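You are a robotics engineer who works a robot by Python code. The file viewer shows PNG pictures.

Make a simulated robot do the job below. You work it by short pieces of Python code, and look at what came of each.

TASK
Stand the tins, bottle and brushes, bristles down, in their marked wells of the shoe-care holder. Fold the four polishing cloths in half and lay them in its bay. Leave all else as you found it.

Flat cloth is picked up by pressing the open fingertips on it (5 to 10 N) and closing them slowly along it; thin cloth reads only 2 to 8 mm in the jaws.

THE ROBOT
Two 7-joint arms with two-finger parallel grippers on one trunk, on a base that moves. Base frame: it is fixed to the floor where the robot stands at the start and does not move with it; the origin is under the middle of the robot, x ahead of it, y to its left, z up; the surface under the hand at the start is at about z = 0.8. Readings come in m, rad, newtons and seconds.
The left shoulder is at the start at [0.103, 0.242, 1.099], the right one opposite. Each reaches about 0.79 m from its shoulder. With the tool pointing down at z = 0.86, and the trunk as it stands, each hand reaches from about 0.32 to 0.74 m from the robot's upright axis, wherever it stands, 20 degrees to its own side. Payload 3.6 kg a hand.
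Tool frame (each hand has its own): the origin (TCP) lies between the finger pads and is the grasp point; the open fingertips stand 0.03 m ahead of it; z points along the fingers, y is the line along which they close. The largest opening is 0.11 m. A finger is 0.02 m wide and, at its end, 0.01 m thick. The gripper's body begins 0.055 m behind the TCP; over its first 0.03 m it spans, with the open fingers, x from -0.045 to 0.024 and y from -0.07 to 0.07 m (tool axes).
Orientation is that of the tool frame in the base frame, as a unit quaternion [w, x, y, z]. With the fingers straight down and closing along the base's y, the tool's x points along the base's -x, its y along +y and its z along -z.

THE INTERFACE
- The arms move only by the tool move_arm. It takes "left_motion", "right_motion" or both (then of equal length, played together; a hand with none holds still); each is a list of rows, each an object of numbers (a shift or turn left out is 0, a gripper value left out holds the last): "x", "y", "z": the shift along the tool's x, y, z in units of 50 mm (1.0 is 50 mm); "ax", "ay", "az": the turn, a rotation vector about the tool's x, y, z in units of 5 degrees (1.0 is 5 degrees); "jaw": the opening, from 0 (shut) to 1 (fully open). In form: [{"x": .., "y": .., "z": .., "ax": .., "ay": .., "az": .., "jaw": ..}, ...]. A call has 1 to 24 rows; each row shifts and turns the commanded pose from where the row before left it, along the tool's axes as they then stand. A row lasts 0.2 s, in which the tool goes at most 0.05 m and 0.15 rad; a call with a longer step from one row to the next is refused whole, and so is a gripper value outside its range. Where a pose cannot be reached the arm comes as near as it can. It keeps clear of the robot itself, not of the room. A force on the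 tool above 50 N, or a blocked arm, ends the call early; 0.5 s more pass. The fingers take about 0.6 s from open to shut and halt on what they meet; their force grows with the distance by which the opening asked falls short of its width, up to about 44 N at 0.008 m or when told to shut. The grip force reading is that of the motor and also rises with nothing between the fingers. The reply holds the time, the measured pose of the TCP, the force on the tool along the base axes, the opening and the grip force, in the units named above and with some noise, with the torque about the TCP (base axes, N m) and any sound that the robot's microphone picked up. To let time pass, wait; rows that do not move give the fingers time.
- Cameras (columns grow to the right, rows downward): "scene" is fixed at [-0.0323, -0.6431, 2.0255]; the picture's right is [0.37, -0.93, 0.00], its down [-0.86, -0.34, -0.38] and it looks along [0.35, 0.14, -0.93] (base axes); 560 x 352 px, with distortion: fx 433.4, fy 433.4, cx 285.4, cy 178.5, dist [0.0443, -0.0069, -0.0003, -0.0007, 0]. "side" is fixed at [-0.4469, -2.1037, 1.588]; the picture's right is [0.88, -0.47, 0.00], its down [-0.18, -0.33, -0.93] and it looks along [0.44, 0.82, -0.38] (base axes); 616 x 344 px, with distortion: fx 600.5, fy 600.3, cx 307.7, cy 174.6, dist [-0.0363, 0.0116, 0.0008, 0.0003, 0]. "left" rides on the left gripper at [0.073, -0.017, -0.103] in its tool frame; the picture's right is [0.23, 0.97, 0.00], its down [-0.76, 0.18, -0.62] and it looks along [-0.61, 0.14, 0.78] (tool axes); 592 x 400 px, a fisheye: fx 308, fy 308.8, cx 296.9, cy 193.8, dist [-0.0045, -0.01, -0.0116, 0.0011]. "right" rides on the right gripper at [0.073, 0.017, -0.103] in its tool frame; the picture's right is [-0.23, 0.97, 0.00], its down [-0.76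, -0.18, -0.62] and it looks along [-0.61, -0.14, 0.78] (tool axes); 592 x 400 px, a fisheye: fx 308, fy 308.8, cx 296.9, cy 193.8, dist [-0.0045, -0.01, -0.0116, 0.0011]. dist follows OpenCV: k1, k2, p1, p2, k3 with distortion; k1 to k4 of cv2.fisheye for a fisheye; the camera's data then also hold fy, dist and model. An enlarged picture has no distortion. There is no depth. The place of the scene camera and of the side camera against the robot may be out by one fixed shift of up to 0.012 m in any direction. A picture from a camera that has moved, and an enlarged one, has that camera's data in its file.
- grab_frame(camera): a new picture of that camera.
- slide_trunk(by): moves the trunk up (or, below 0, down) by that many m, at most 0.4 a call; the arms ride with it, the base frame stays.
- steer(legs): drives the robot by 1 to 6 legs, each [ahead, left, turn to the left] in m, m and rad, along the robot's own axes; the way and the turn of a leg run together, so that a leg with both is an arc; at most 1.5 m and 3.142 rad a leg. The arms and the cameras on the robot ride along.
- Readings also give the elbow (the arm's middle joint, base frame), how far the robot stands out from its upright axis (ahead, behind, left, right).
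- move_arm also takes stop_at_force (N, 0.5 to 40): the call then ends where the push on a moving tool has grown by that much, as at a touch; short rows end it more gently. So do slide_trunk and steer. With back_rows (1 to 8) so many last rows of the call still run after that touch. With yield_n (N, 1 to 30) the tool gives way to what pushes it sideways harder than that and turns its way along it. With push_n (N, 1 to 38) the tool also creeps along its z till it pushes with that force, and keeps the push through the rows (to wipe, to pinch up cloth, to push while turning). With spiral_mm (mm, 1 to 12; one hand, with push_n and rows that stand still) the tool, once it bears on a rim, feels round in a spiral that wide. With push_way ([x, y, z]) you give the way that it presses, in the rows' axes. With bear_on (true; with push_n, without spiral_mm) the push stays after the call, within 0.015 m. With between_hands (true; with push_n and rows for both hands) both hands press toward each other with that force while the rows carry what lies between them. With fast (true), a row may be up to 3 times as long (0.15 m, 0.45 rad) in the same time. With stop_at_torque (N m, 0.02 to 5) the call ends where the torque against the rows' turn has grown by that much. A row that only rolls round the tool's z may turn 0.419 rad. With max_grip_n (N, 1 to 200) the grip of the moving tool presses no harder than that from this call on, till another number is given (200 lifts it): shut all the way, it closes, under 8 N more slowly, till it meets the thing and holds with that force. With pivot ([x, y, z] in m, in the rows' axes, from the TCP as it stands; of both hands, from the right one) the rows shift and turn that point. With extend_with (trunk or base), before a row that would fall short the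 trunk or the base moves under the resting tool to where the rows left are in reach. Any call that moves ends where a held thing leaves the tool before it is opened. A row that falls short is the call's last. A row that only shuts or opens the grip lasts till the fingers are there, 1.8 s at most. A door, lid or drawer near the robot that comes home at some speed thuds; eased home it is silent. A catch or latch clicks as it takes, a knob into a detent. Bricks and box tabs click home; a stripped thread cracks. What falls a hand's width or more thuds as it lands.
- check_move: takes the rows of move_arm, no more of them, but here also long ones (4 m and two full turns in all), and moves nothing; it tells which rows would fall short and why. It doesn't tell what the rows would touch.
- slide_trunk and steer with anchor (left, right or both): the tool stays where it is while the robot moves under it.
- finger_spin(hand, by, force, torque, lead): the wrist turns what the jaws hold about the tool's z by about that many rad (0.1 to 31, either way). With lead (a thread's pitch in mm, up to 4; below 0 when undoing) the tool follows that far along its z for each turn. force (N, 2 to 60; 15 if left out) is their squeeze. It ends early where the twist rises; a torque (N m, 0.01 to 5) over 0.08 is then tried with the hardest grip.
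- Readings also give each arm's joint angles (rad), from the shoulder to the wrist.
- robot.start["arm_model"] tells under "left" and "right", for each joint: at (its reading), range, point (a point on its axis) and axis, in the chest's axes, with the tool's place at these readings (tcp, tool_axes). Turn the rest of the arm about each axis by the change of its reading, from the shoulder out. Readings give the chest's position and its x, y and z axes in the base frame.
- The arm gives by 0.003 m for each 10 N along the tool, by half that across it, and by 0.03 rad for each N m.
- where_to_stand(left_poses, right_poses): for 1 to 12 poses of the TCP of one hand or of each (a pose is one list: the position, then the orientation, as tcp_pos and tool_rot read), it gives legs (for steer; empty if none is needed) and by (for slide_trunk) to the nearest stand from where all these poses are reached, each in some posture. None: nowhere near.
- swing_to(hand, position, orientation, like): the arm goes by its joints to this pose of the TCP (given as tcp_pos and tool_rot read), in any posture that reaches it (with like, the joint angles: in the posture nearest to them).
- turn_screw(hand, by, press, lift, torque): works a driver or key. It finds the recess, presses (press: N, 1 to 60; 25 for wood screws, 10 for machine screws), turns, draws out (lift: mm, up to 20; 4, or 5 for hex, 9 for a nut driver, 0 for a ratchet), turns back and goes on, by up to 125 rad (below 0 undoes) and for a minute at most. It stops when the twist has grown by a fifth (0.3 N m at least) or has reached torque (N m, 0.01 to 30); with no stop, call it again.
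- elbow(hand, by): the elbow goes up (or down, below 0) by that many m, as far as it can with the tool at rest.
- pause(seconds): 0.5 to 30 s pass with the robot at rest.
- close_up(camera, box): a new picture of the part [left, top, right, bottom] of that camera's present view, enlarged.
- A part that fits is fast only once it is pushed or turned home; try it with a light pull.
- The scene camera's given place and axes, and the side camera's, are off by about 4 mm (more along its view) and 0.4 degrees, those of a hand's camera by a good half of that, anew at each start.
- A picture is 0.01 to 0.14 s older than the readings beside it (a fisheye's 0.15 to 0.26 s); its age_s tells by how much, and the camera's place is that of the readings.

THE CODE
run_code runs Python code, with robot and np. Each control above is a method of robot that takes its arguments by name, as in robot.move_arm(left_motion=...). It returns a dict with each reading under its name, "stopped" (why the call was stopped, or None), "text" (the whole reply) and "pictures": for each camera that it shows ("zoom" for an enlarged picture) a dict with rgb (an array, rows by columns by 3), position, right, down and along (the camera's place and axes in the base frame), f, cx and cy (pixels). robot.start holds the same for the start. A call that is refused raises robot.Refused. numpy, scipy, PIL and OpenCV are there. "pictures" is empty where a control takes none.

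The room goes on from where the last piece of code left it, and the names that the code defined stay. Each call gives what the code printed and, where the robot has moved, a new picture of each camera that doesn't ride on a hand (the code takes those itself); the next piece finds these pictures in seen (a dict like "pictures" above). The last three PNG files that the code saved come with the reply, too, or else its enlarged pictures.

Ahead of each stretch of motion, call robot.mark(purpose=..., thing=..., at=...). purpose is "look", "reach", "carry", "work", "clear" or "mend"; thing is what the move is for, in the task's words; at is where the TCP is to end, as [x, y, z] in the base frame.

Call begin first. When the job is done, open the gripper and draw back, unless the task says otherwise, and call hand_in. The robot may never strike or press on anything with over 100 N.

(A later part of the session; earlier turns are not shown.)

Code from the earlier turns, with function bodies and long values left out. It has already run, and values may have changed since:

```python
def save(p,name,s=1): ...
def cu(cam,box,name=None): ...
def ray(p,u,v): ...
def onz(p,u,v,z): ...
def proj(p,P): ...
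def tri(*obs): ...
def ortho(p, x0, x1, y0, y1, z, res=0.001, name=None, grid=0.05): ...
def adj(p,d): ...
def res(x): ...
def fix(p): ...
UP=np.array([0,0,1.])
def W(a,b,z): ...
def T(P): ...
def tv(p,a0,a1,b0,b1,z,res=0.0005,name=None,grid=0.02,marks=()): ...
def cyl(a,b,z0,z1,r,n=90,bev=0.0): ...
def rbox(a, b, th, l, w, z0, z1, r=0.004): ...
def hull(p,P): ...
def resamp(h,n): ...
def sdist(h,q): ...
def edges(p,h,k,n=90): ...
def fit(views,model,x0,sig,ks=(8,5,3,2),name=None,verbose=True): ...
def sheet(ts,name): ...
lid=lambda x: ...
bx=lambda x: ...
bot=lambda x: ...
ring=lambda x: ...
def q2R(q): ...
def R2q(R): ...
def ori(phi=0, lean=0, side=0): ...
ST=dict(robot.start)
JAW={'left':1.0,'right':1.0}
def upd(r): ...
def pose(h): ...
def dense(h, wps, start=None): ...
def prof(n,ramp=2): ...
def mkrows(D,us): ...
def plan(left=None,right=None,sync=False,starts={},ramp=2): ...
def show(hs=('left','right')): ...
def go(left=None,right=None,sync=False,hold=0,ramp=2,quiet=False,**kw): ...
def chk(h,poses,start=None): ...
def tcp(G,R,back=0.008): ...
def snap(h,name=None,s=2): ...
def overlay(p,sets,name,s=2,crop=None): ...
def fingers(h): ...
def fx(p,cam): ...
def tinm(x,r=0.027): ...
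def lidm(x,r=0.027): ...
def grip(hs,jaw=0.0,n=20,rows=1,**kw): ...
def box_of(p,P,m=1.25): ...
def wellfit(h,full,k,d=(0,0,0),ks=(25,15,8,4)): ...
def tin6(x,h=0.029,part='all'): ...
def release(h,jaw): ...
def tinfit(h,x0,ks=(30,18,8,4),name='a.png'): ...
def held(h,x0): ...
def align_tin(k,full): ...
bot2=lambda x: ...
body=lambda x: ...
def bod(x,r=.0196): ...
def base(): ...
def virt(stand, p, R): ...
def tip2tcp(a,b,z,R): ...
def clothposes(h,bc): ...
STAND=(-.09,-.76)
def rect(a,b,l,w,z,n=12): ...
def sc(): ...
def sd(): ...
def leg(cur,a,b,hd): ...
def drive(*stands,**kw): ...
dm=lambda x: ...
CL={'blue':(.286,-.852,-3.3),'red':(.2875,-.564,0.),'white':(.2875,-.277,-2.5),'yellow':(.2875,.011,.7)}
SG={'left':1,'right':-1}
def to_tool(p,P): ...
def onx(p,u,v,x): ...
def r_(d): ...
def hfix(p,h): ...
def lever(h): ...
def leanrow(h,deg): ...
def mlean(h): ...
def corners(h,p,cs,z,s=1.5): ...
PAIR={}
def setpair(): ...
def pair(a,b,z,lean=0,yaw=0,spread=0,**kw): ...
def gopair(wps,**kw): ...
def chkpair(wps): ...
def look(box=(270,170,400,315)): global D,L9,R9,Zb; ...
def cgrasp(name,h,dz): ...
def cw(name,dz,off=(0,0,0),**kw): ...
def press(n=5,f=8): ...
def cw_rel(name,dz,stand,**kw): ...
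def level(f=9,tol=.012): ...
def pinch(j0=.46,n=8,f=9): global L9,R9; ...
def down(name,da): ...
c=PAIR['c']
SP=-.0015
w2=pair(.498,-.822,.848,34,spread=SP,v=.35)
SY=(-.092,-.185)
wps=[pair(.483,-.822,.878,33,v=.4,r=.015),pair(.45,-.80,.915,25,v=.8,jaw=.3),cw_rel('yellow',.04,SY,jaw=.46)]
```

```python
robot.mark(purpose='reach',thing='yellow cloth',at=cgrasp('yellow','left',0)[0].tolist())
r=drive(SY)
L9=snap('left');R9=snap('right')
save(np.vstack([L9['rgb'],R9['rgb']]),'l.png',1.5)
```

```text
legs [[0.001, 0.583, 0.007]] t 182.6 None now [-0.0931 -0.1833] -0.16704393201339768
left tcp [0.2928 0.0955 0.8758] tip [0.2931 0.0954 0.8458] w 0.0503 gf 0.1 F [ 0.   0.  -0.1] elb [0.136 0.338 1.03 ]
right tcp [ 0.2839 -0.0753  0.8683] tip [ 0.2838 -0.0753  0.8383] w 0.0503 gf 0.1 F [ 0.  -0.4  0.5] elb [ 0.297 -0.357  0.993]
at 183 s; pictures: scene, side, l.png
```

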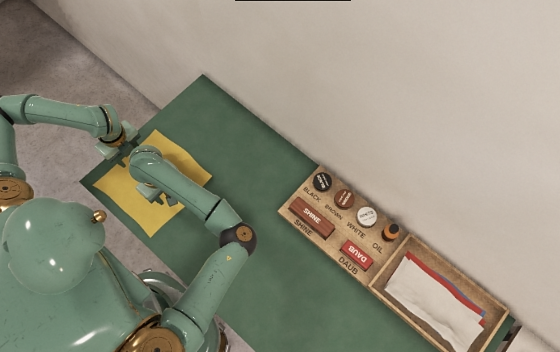

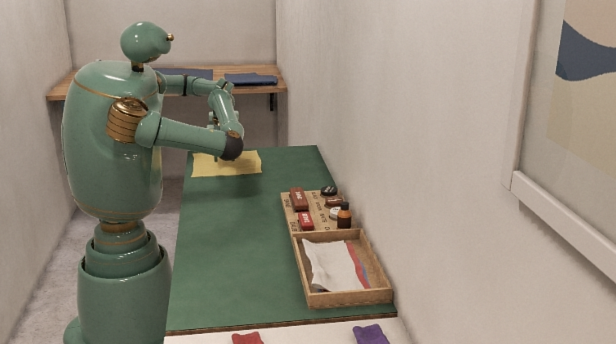

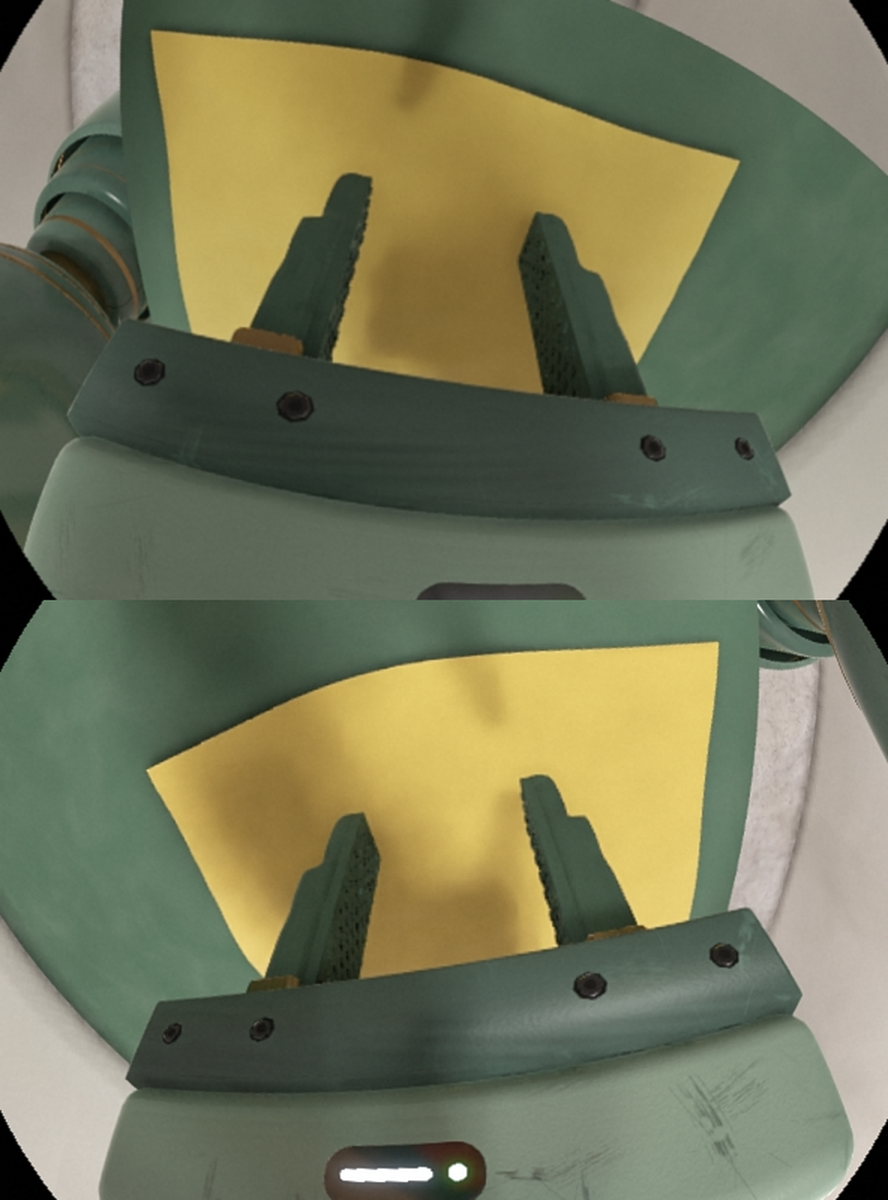

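```python
def off(h,p,cs,z):
    pp,R=pose(h); y=[R.inv().apply(onz(hfix(p,h),u/1.5,v/1.5,z)-pp)[1] for u,v in cs]; o=-SG[h]*np.mean(y); print(h,np.round(y,4),'offset',round(o,4)); return o
ol=off('left',L9,((151,30),(740,161)),.8075); orr=off('right',R9,((146,170),(719,42)),.802)
da={'left':float(np.clip(.009-ol,-.008,.008)),'right':float(np.clip(0.0-orr,-.008,.008))}; print(da)
down('yellow',da)
if min(ST['left_force'][2],ST['right_force'][2])>5 and level(): pinch()
```

```text
left [-0.1271  0.1223] offset 0.0024
right [-0.1299  0.1198] offset -0.0051
{'left': 0.006558676610271158, 'right': 0.005059680730814704}
left tcp [0.2992 0.0957 0.8342] tip [0.2995 0.0957 0.8042] w 0.0503 gf 0.0 F [-1.1 -0.3  9.4] elb [0.133 0.334 1.009]
right tcp [ 0.289  -0.0749  0.8277] tip [ 0.2889 -0.0748  0.7977] w 0.0503 gf 0.1 F [1.5 1.6 8.7] elb [ 0.284 -0.359  0.962]
None {'left': (np.float64(0.0014), np.float64(0.51)), 'right': (np.float64(-0.0079), np.float64(-0.19))}
left tcp [0.2996 0.0956 0.8345] tip [0.2997 0.0956 0.8045] w 0.0241 gf 0.1 F [-0.7 -0.   1.4] elb [0.133 0.333 1.009]
right tcp [ 0.2881 -0.0748  0.8281] tip [ 0.2879 -0.0747  0.7981] w 0.0241 gf 0.0 F [-0.2 -0.2  1.4] elb [ 0.284 -0.359  0.962]
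stopped in row 4 (left hand): the held thing left the tool; the commanded pose is now the measured one 186.7
at 187 s; pictures: scene, side, l.png
```

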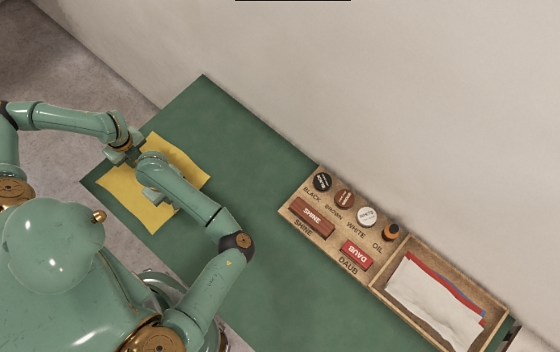

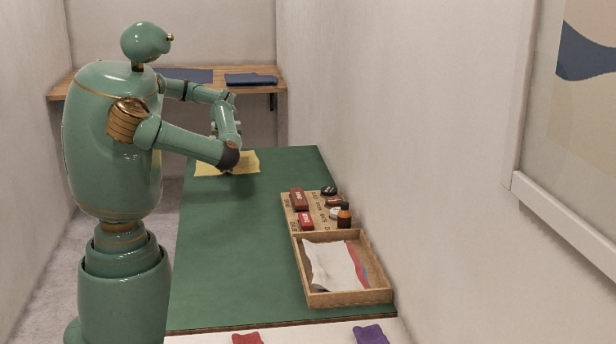

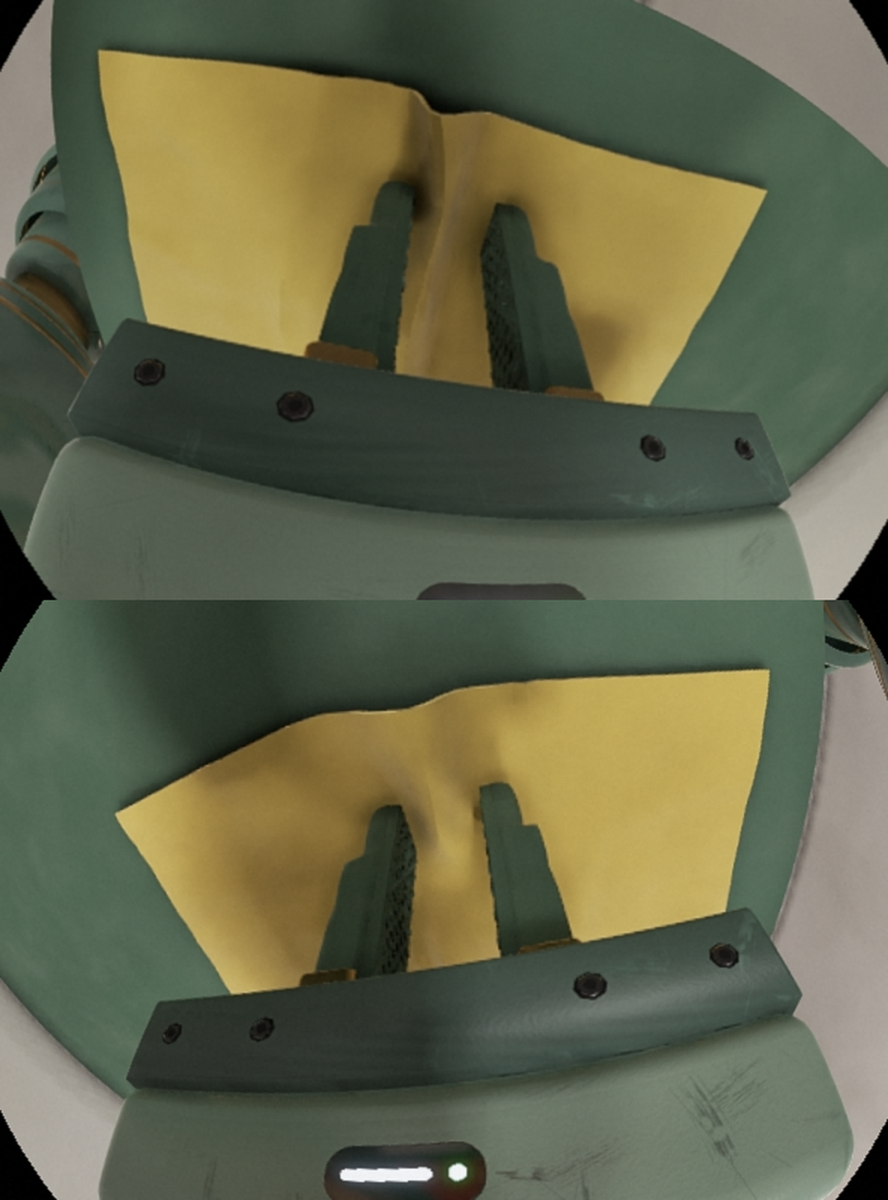

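```python
corners('left',L9,((98,50),(767,191)),.8075); corners('right',R9,((115,215),(770,70)),.802)
press(3,9)
pinch(j0=.22,n=4)
```

```text
left [array([ 0.0429, -0.1222,  0.0265]), array([0.0419, 0.1055, 0.0272])]
right [array([ 0.0384, -0.1204,  0.0254]), array([0.0381, 0.1159, 0.0265])]
left tcp [0.2994 0.0956 0.8343] tip [0.2996 0.0956 0.8043] w 0.0241 gf 0.0 F [-1.5  0.3  9.2] elb [0.133 0.333 1.009]
right tcp [ 0.2881 -0.0749  0.8279] tip [ 0.2879 -0.0748  0.7979] w 0.0241 gf 0.2 F [ 0.2 -0.3  8.7] elb [ 0.284 -0.359  0.962]
None {'left': (np.float64(0.0052), np.float64(0.41)), 'right': (np.float64(-0.0043), np.float64(-0.38))}
left tcp [0.2993 0.0952 0.8343] tip [0.2996 0.0952 0.8043] w 0.0058 gf 4.5 F [-1.6 -0.2  8.6] elb [0.133 0.333 1.009]
right tcp [ 0.2877 -0.0745  0.8279] tip [ 0.2875 -0.0743  0.7979] w 0.002 gf 40.5 F [-0.7  1.3  8.3] elb [ 0.285 -0.36   0.962]
None 193.7
at 194 s; pictures: scene, side, l.png
```

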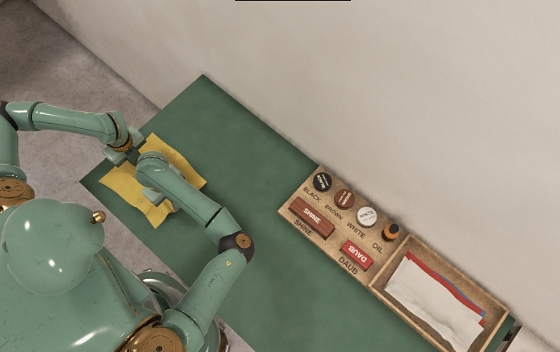

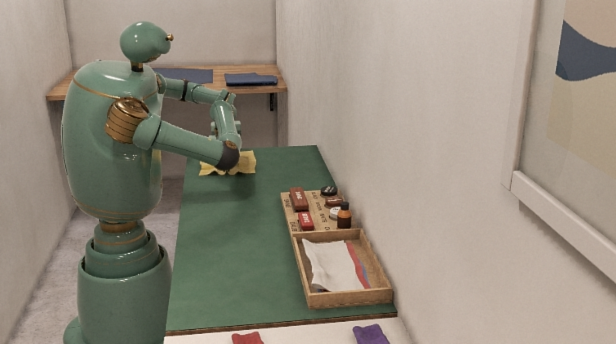

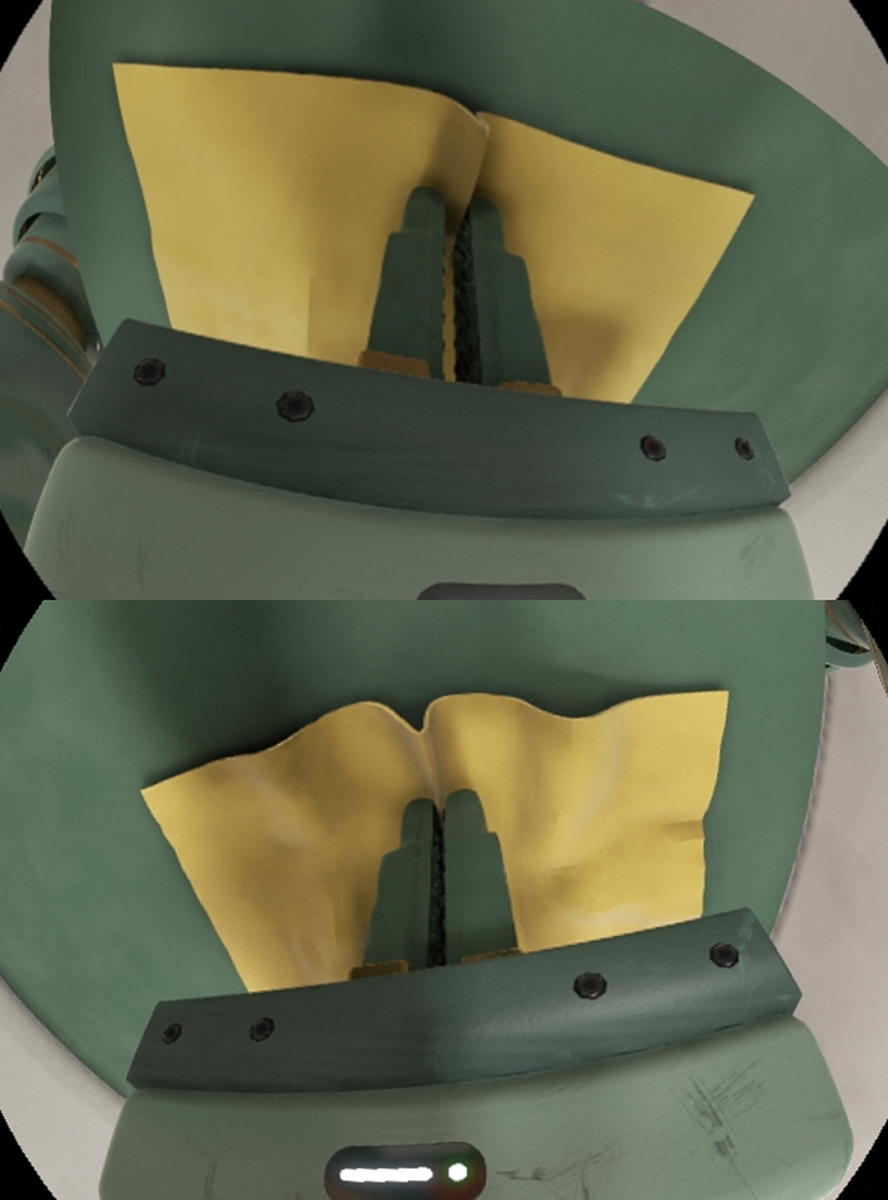

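```python
r=upd(robot.move_arm(left_motion=[{'jaw':0.0}])); show(); print(r['stopped'],r['time_s'])
L9=snap('left');R9=snap('right')
save(np.vstack([L9['rgb'],R9['rgb']]),'l.png',1.5)
corners('left',L9,((113,63),(755,196)),.8075); corners('right',R9,((140,190),(728,91)),.802)
```

```text
left tcp [0.2993 0.0952 0.8343] tip [0.2996 0.0952 0.8043] w 0.0058 gf 5.3 F [-1.4 -0.3  8.8] elb [0.133 0.333 1.009]
right tcp [ 0.2878 -0.0745  0.8279] tip [ 0.2876 -0.0743  0.7979] w 0.002 gf 40.6 F [-1.1  1.1  8.2] elb [ 0.285 -0.36   0.962]
None 193.9
left [array([ 0.0383, -0.1147,  0.0257]), array([0.0381, 0.1016, 0.0278])]
right [array([ 0.0434, -0.1017,  0.0251]), array([0.0311, 0.0979, 0.0261])]
at 194 s; pictures: scene, side, l.png
```

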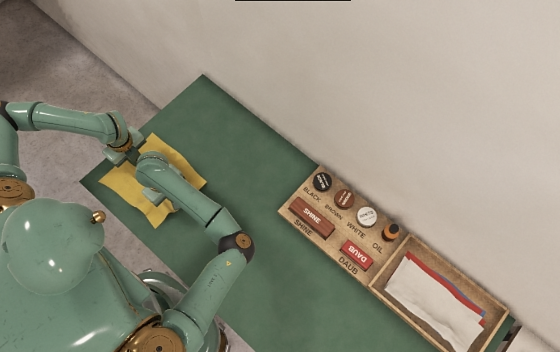

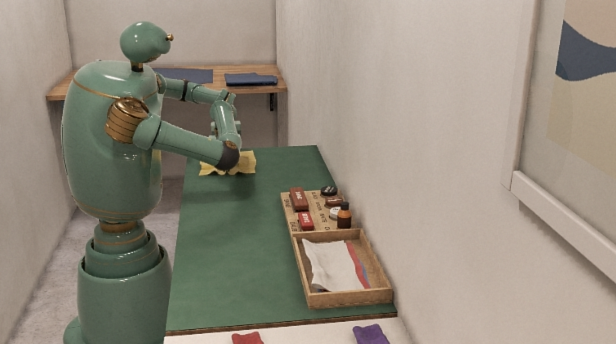

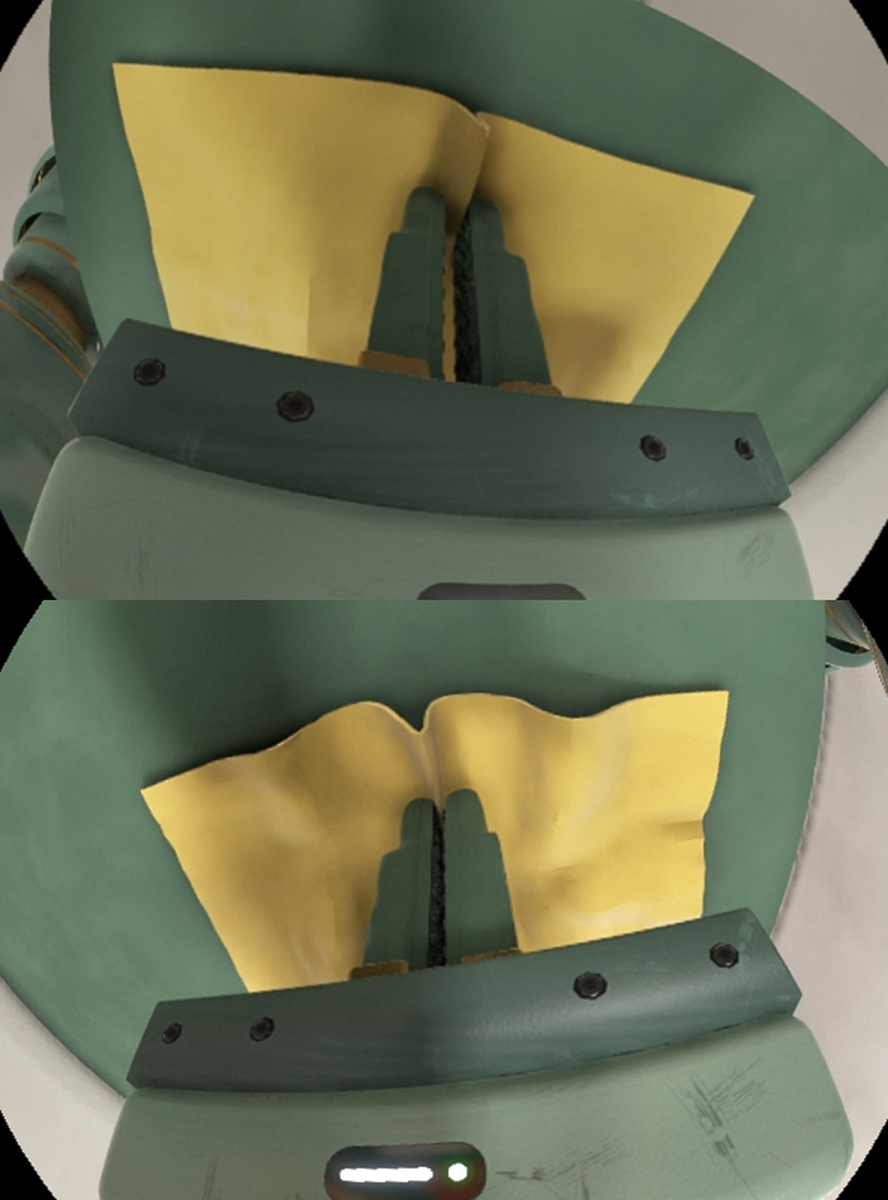

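```python
robot.mark(purpose='mend',thing='yellow cloth',at=pose('left')[0].tolist())
r=upd(robot.move_arm(left_motion=[{'jaw':0.095},{'jaw':0.0},{'jaw':0.0}])); show(); print(r['stopped'],r['time_s'])
L9=snap('left');R9=snap('right')
save(np.vstack([L9['rgb'],R9['rgb']]),'l.png',1.5)
```

```text
left tcp [0.2993 0.0955 0.8347] tip [0.2995 0.0955 0.8047] w 0.0027 gf 5.0 F [-0.  -0.2  0.4] elb [0.133 0.333 1.009]
right tcp [ 0.2878 -0.0745  0.8279] tip [ 0.2876 -0.0742  0.7979] w 0.002 gf 40.4 F [-2.   0.2  8.7] elb [ 0.285 -0.36   0.962]
None 204.7
at 205 s; pictures: scene, side, l.png
```

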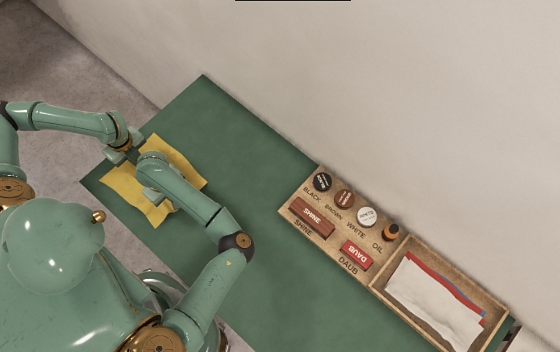

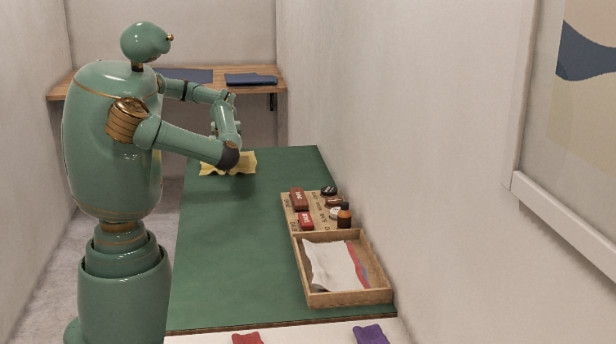

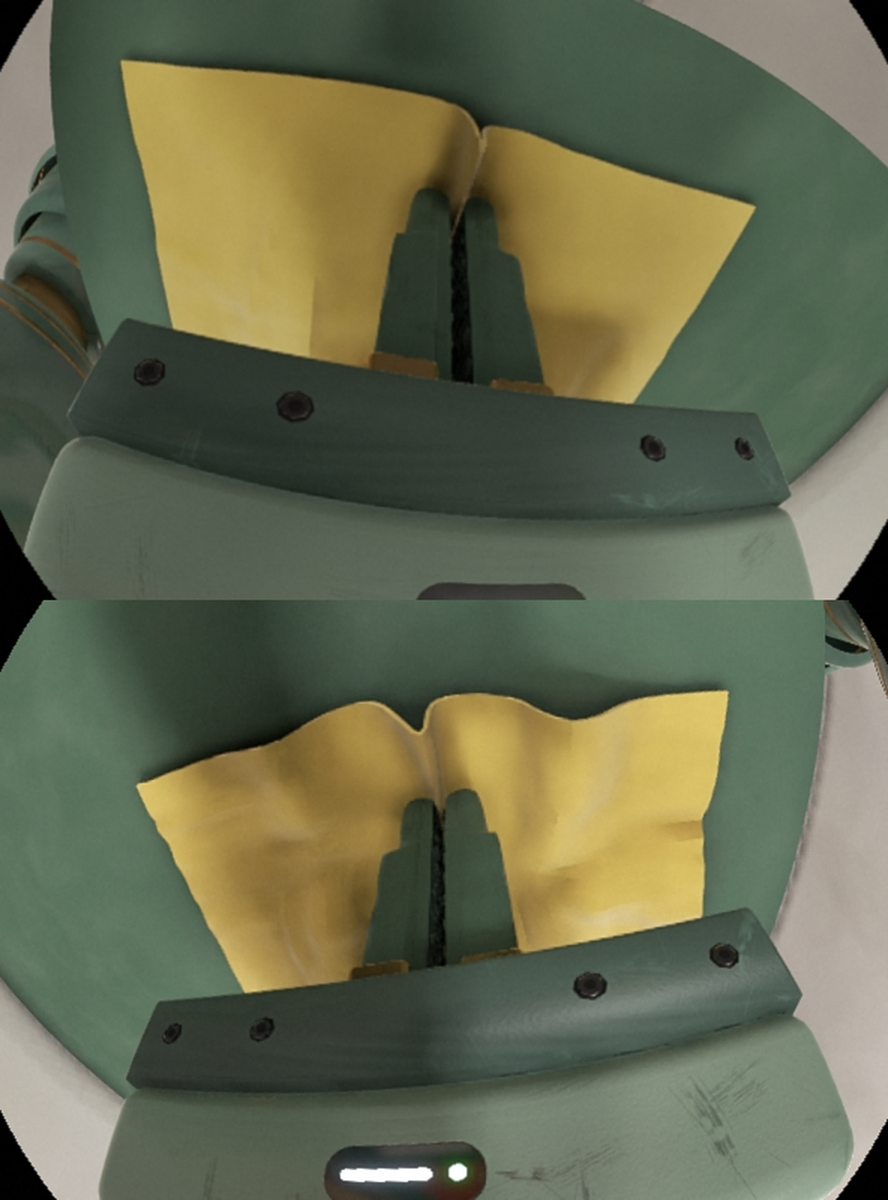

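```python
setpair(); c=PAIR['c']; SP=-.002
robot.mark(purpose='carry',thing='yellow cloth',at=pair(.53,-.822,.85,32)['left']['p'].tolist())
gopair([pair(c[0],c[1],.87,0,PAIR['yaw'],spread=SP,v=.45,r=.02),pair(c[0]+.01,c[1]-.01,.985,0,0,spread=SP,v=.55)],max_grip_n=200)
L9=snap('left');R9=snap('right')
save(np.vstack([L9['rgb'],R9['rgb']]),'l.png',1.3)
```

```text
pair [0.2935 0.0106 0.8013] -4.009564011604786 0.1701137906584502
rows 10 t 207.2 ["left joints allow a turn about the tool's z of: [3.665, -3.142]", "right joints allow a turn about the tool's z of: [2.793, -4.363]"]
left tcp [0.3043 0.0841 1.014 ] tip [0.3045 0.0841 0.984 ] w 0.0027 gf 5.2 F [-0.1 -0.1 -0.2] elb [0.175 0.326 1.114]
right tcp [ 0.3042 -0.0817  1.0076] tip [ 0.3042 -0.0818  0.9776] w 0.002 gf 40.0 F [-0.3 -0.1  0.4] elb [ 0.317 -0.359  1.119]
at 208 s; pictures: scene, side, l.png
```

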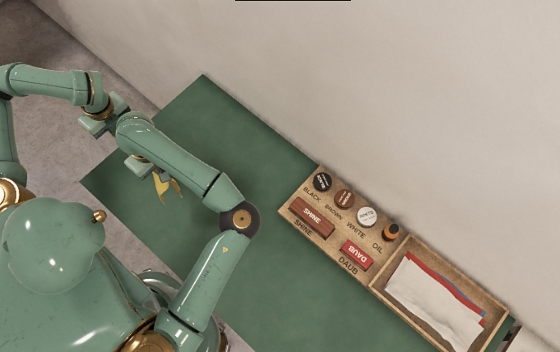

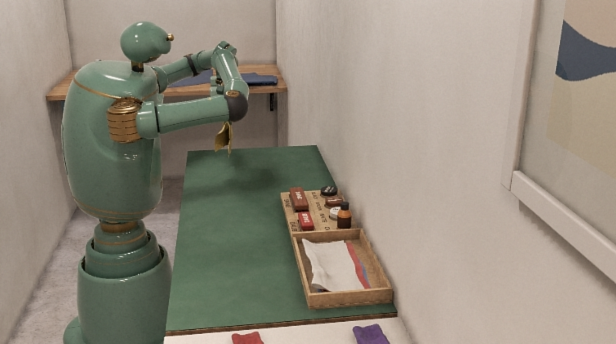

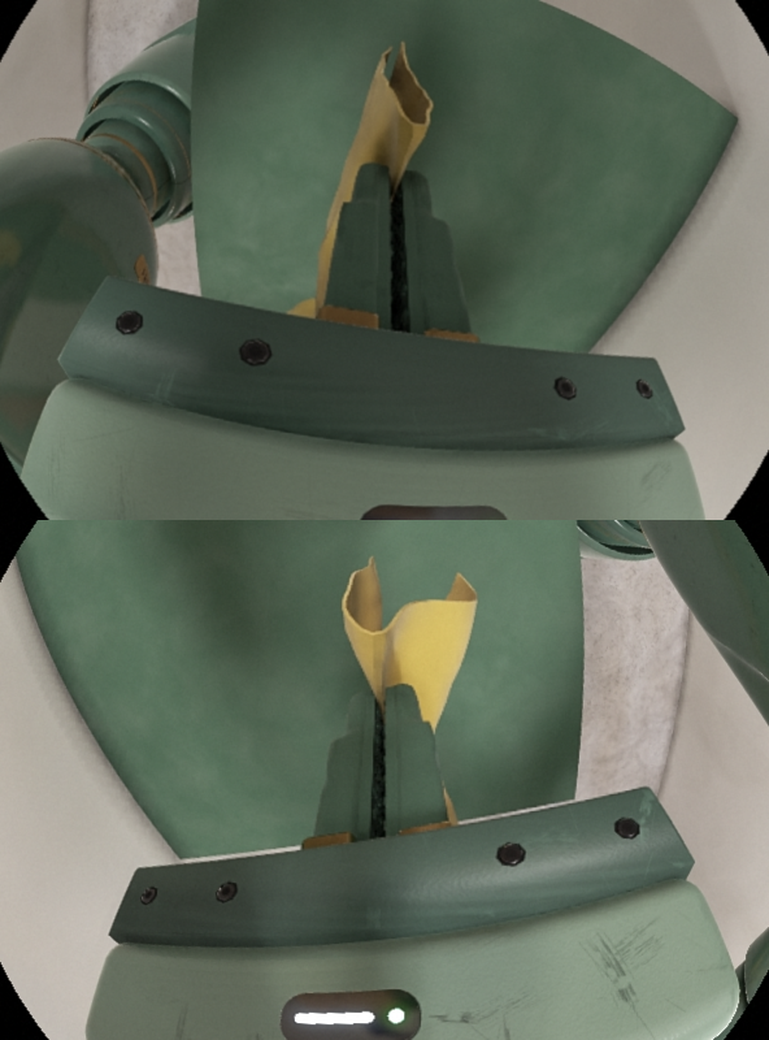

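```python
r=drive(STAND)
wps=[pair(.49,-.80,.995,28,0,spread=SP,v=.85),pair(.628,-.822,.965,39,0,spread=SP,v=.55)]
if min(ST['left_grip_width'],ST['right_grip_width'])>.001 and chkpair(wps): gopair(wps)
look()
```

```text
legs [[0.004, -0.577, 0.003]] t 211.5 None now [-0.083 -0.757] 0.29132230409125814
left tcp [ 0.31   -0.4901  1.0144] tip [ 0.3101 -0.4901  0.9844] w 0.0027 gf 4.6 F [-0.6 -0.2 -0.3] elb [ 0.18  -0.248  1.115]
right tcp [ 0.3104 -0.6556  1.0077] tip [ 0.3103 -0.6557  0.9777] w 0.002 gf 40.5 F [ 0.   0.2 -0.3] elb [ 0.323 -0.934  1.119]
14 every row is in reach
rows 14 t 216.1 ["left joints allow a turn about the tool's z of: [2.967, -3.491]", "right joints allow a turn about the tool's z of: [4.014, -2.793]"]
left tcp [ 0.6086 -0.7402  0.9919] tip [ 0.6275 -0.7403  0.9686] w 0.0027 gf 5.6 F [-0.9  0.3  0.1] elb [ 0.324 -0.519  1.051]
right tcp [ 0.6089 -0.9053  0.9851] tip [ 0.6278 -0.9053  0.9618] w 0.002 gf 41.0 F [-0.1 -0.1 -0.2] elb [ 0.301 -1.082  1.001]
at 217 s; pictures: scene, side, l.png, a.png
```

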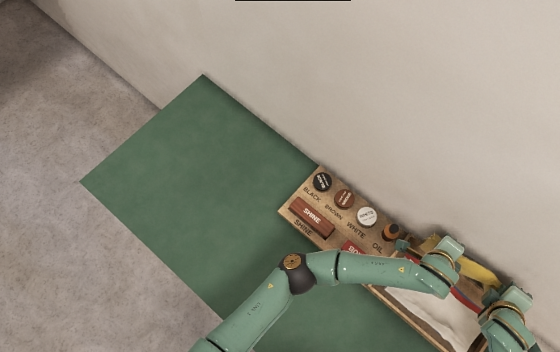

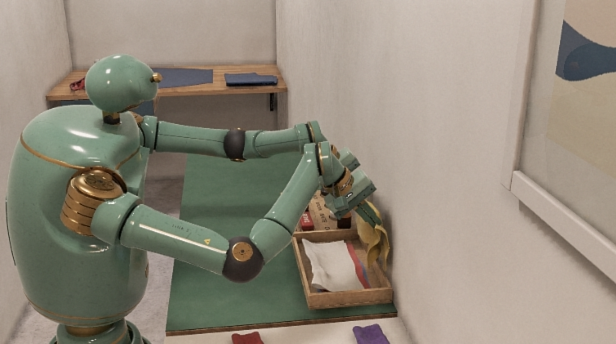

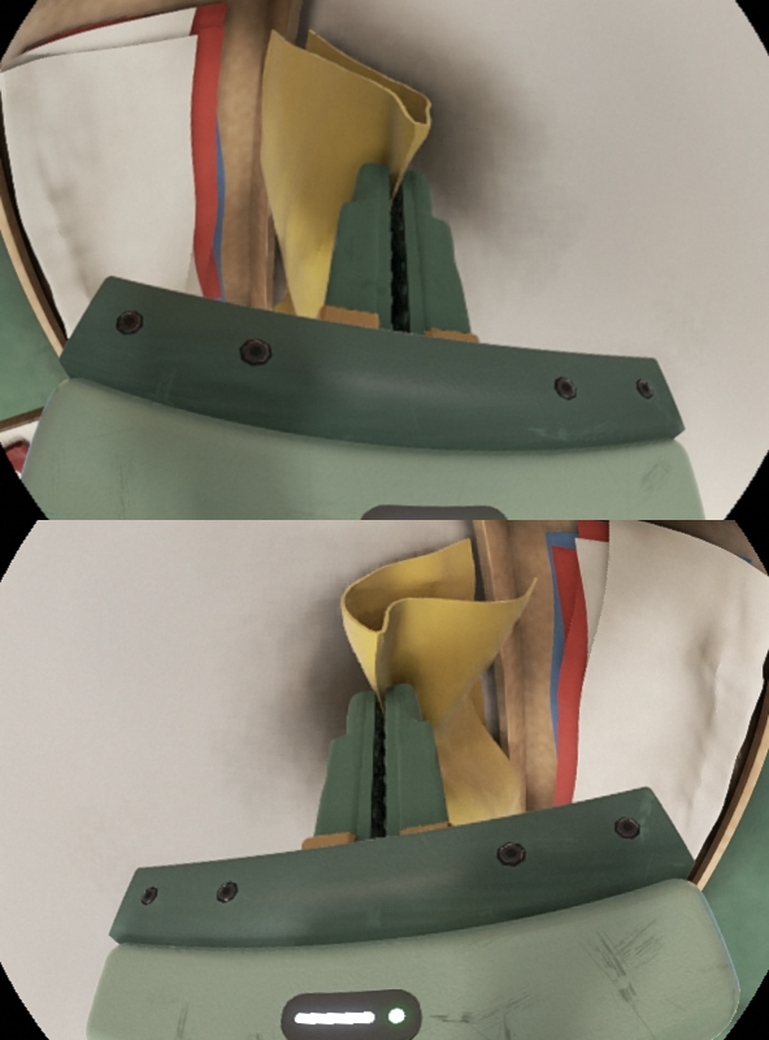

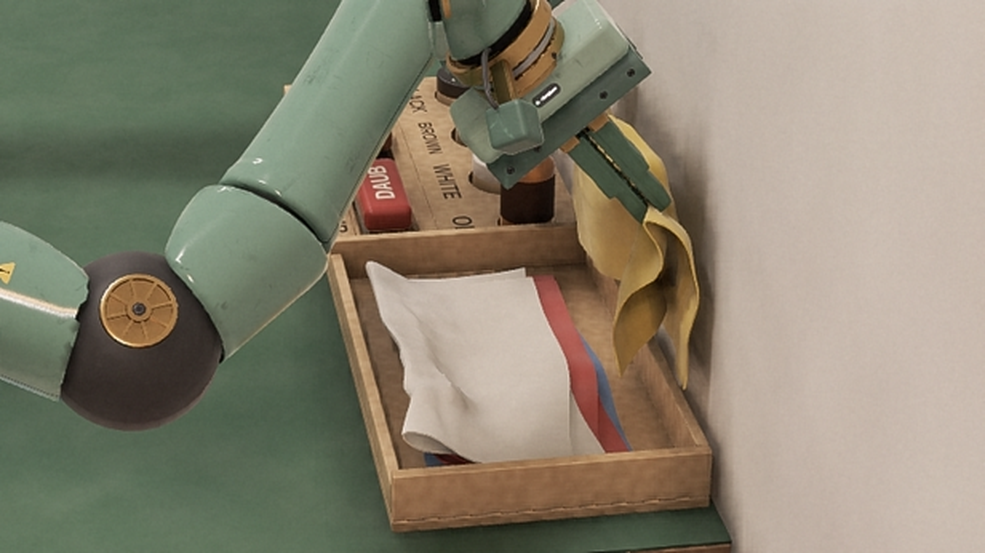

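```python
w2=pair(.526,-.822,.850,34,spread=SP,v=.35); w2['right']['p']-=UP*.001
gopair([pair(.620,-.822,.930,39,spread=SP,v=.35,r=.01),pair(.584,-.822,.908,38,spread=SP,v=.35),pair(.553,-.822,.877,36,spread=SP,v=.35),w2])
look()
```

```text
rows 12 t 220.0 ["left joints allow a turn about the tool's z of: [3.316, -3.316]", "right joints allow a turn about the tool's z of: [3.665, -3.142]"]
left tcp [ 0.5097 -0.7387  0.8791] tip [ 0.5266 -0.7388  0.8543] w 0.0027 gf 5.2 F [-1.   0.2  0.2] elb [ 0.296 -0.477  0.97 ]
right tcp [ 0.5089 -0.9053  0.8709] tip [ 0.5257 -0.9053  0.8461] w 0.002 gf 40.4 F [-0.2 -0.2  0.2] elb [ 0.244 -1.126  0.929]
at 220 s; pictures: scene, side, l.png, a.png
```

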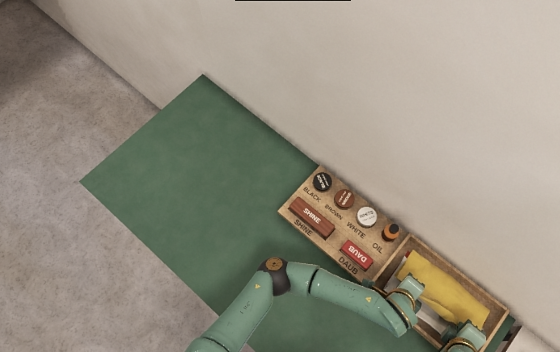

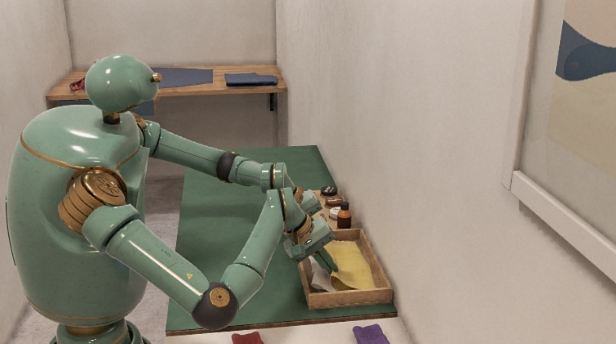

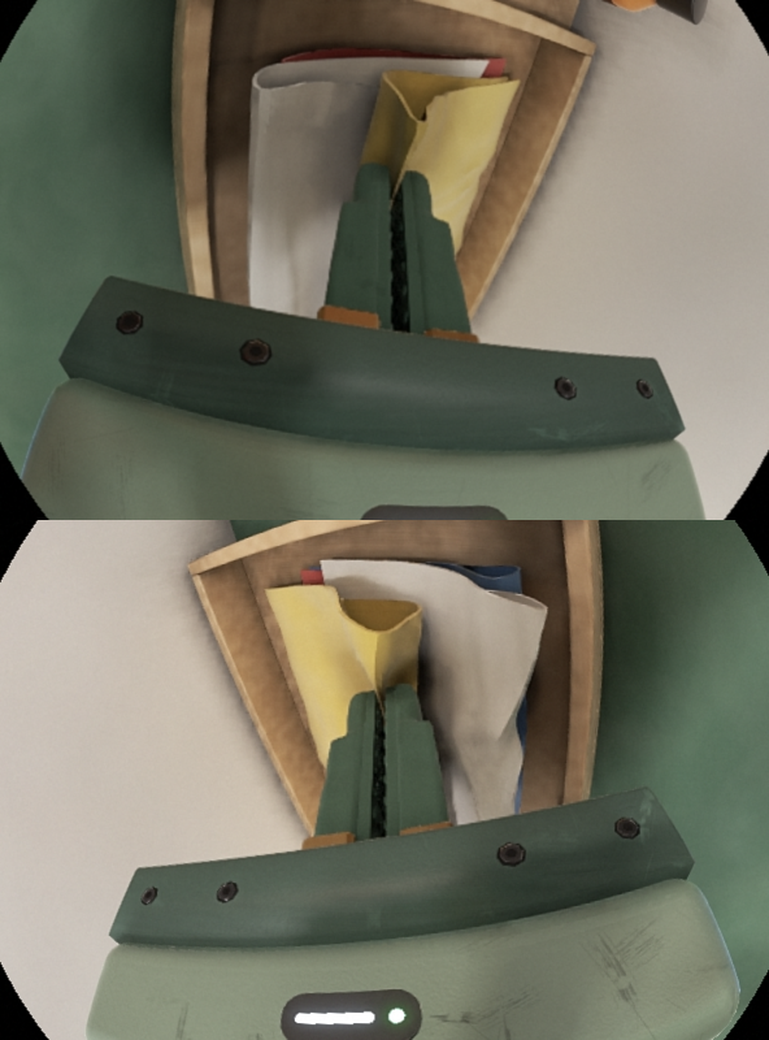

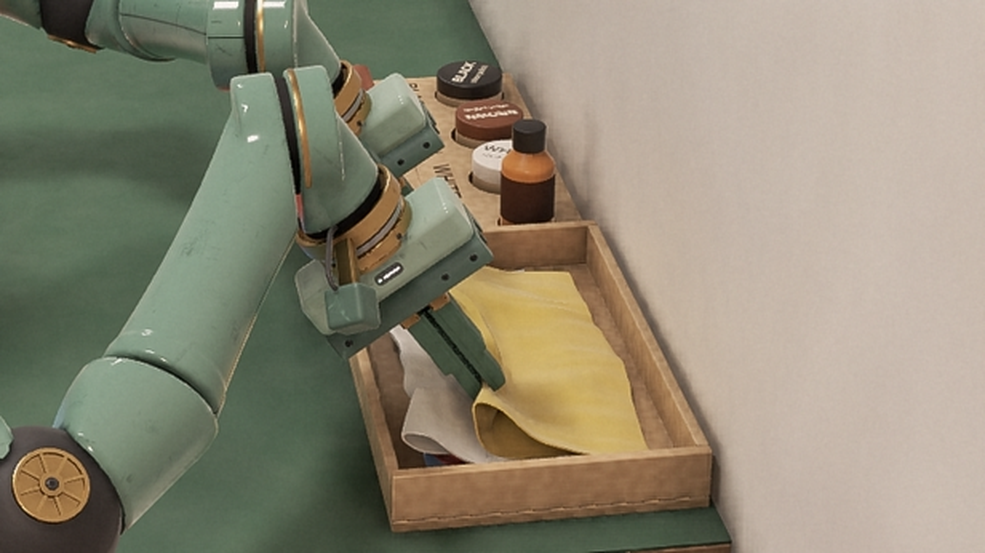

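```python
zl=cu('left',[280,30,420,130]); zr=cu('right',[185,20,345,130]); save(np.hstack([zl['rgb'],zr['rgb']]),'a.png')
Zb=fx(cu('scene',[380,235,510,352]),'scene'); tv(Zb,0.50,0.68,-1.0,-0.64,0.82,0.0003,'t1.png',grid=0.02)
D2=fx(cu('side',[325,255,390,300]),'side'); save(D2,'b.png',1.5)
```

```text
at 220 s; pictures: a.png, t1.png, b.png
```

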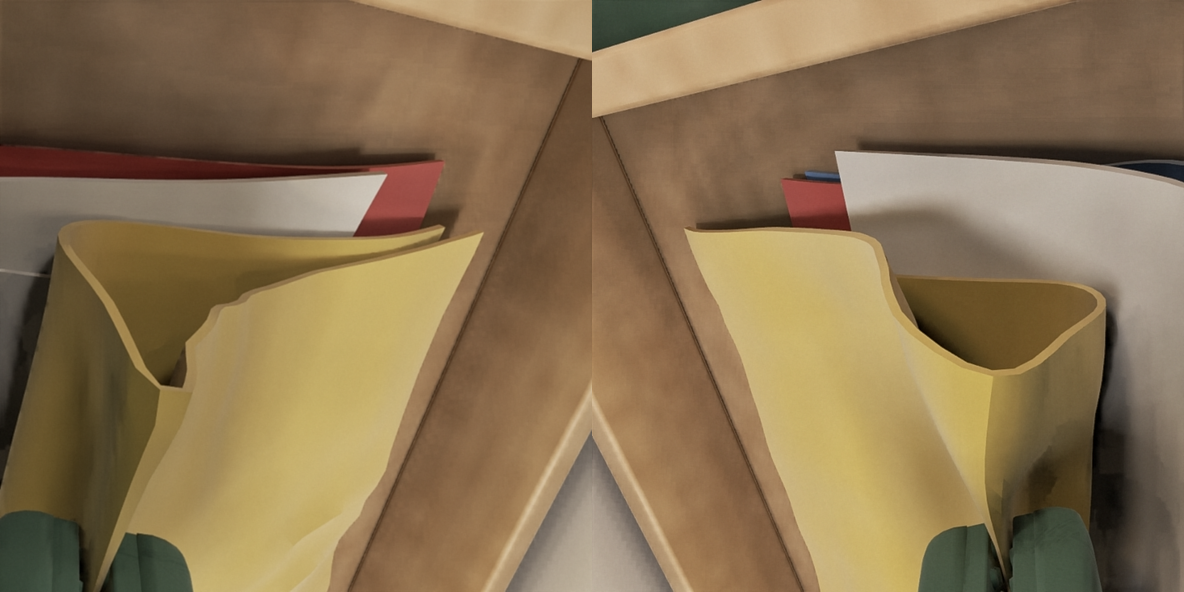

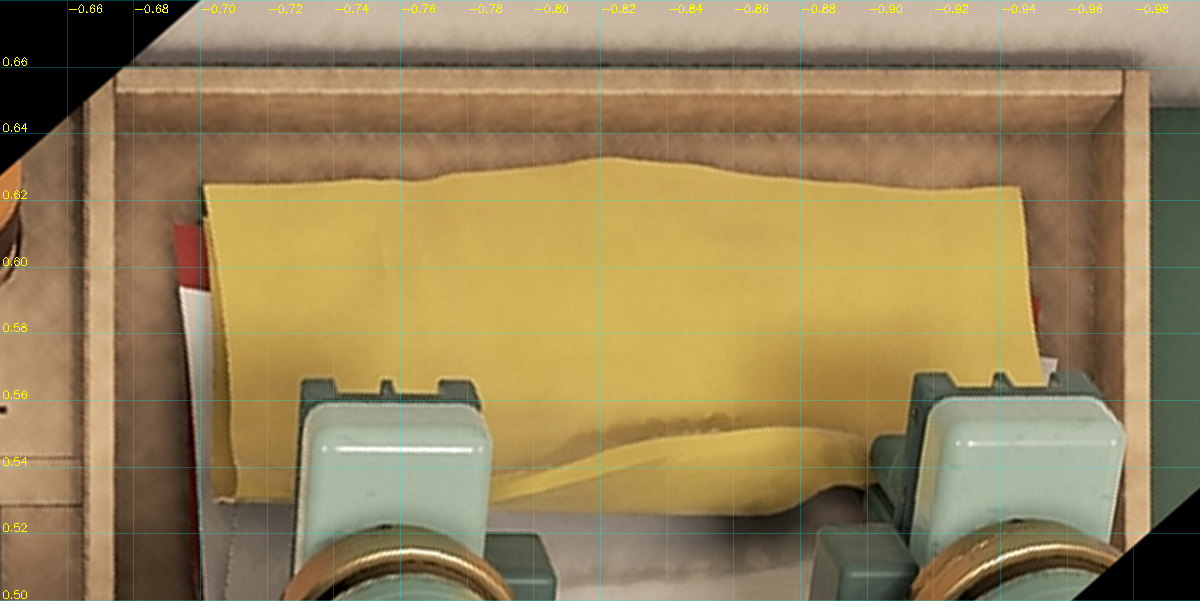

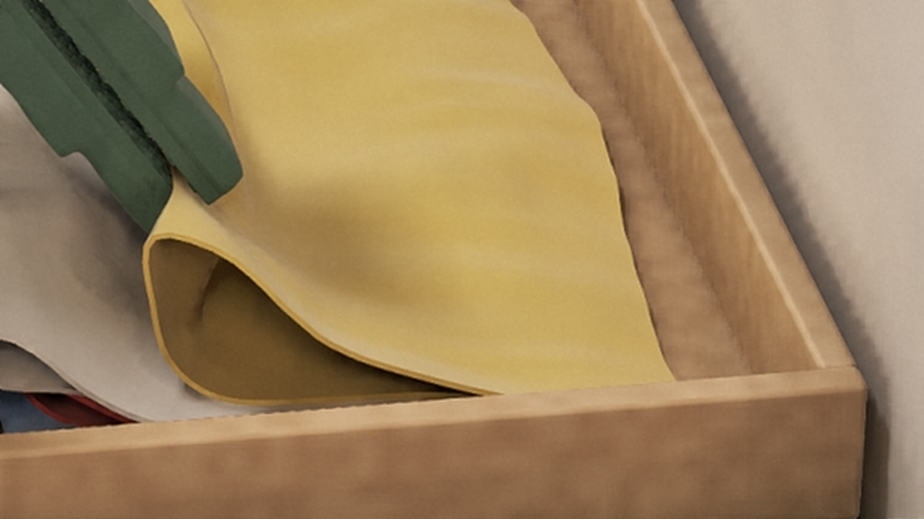

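```python
def adjh(p,d): q=dict(p); q['position']=np.array(p['position'])+d; return q
zrr=adjh(zr,W(.002,.003,-.002))
top=[(685,228),(780,232),(875,240),(890,290),(915,330),(960,360),(995,372)]
bot=[(995,372),(1050,348),(1090,318),(1103,298),(1080,287),(1000,280),(900,278)]
side_edge=np.array([(690,412),(560,402),(480,393),(400,372),(340,350),(310,333),(270,295),(230,258),(190,240),(160,236),(147,250),(150,300),(162,355),(185,385),(215,398),(260,402),(350,400),(470,396),(600,398)])/1.5
t=np.linspace(0,len(side_edge)-1,600); se=np.stack([np.interp(t,range(len(side_edge)),side_edge[:,i]) for i in(0,1)],1)
def match(u,v,lo,hi):
    best=min(((tri((zrr,u-592,v),(D2,*s))[1][0],i) for i,s in enumerate(se) if lo<=t[i]<=hi)); return T(tri((zrr,u-592,v),(D2,*se[best[1]]))[0]),best[0]
A=[match(u,v,0,10) for u,v in top]; B=[match(u,v,9,18) for u,v in bot]
for L in(A,B):
    P=np.array([x for x,e in L]); print(P,[e for x,e in L],np.linalg.norm(np.diff(P,axis=0),axis=1).sum())
```

```text
[[ 0.6109 -0.9499  0.8161]
 [ 0.5787 -0.9487  0.8222]
 [ 0.5129 -0.9572  0.8688]
 [ 0.5172 -0.9511  0.8643]
 [ 0.5184 -0.9456  0.8609]
 [ 0.5148 -0.9414  0.8589]
 [ 0.5135 -0.9383  0.8548]] [0.0, 0.0, 0.0, 0.0, 0.0, 0.0, 0.0] 0.1404206147827262
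[[ 0.5135 -0.9383  0.8548]
 [ 0.5143 -0.9361  0.8419]
 [ 0.5174 -0.9345  0.8271]
 [ 0.5207 -0.9343  0.8198]
 [ 0.5191 -0.9382  0.8256]
 [ 0.5119 -0.9478  0.8521]
 [ 0.562  -0.9378  0.8147]] [0.0, 0.0, 0.0, 0.0011, 0.0, 0.0, 0.0001] 0.13587585987993447
at 220 s; pictures: none, as the robot has not moved
```

```python
robot.mark(purpose='carry',thing='yellow cloth',at=pair(.519,-.822,.846,34)['left']['p'].tolist())
gopair([pair(.519,-.822,.846,34,spread=-.0005,v=.2)],quiet=True)
end={h:dict(p=tip2tcp(.33,-.77+SG[h]*.15,.93,ori(-90*SG[h])),R=ori(-90*SG[h]),jaw=1.0) for h in SG}
wps=[pair(.503,-.822,.878,33,v=.4,r=.015),pair(.46,-.81,.925,25,spread=.01,v=.8,jaw=.3),end]
if chkpair(wps):
    robot.mark(purpose='clear',thing='yellow cloth',at=end['left']['p'].tolist())
    r=upd(robot.move_arm(left_motion=[{'jaw':.16}],right_motion=[{'jaw':.16}])); JAW.update(left=.16,right=.16); show()
    gopair(wps)
    Zb=fx(cu('scene',[360,222,520,352]),'scene'); tv(Zb,0.44,0.68,-1.0,-0.64,0.825,0.0004,'t1.png',grid=0.02)
    D=fx(cu('side',[275,175,400,315]),'side'); save(D,'a.png',1.8)
    Zh=fx(cu('scene',[270,155,420,295]),'scene'); save(Zh,'b.png',1.8)
```

```text
9 every row is in reach
left tcp [ 0.5015 -0.738   0.8743] tip [ 0.518  -0.7379  0.8492] w 0.0177 gf 0.1 F [-0.8  0.4 -0.1] elb [ 0.295 -0.476  0.966]
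right tcp [ 0.5026 -0.9071  0.8678] tip [ 0.5193 -0.9069  0.8429] w 0.018 gf 0.0 F [ 0.  -0.1  0.1] elb [ 0.24  -1.13   0.927]
rows 9 t 224.5 ["left joints allow a turn about the tool's z of: [4.189, -3.316]", "right joints allow a turn about the tool's z of: [3.142, -4.014]"]
left tcp [ 0.33   -0.6189  0.9594] tip [ 0.3303 -0.6188  0.9294] w 0.1098 gf 0.1 F [-0.4 -0.   0.1] elb [ 0.277 -0.344  1.074]
right tcp [ 0.3289 -0.9201  0.9584] tip [ 0.329  -0.9202  0.9284] w 0.1102 gf 0.1 F [-0.  -0.2  0.1] elb [ 0.262 -1.189  1.065]
at 224 s; pictures: scene, side, t1.png, a.png, b.png
```

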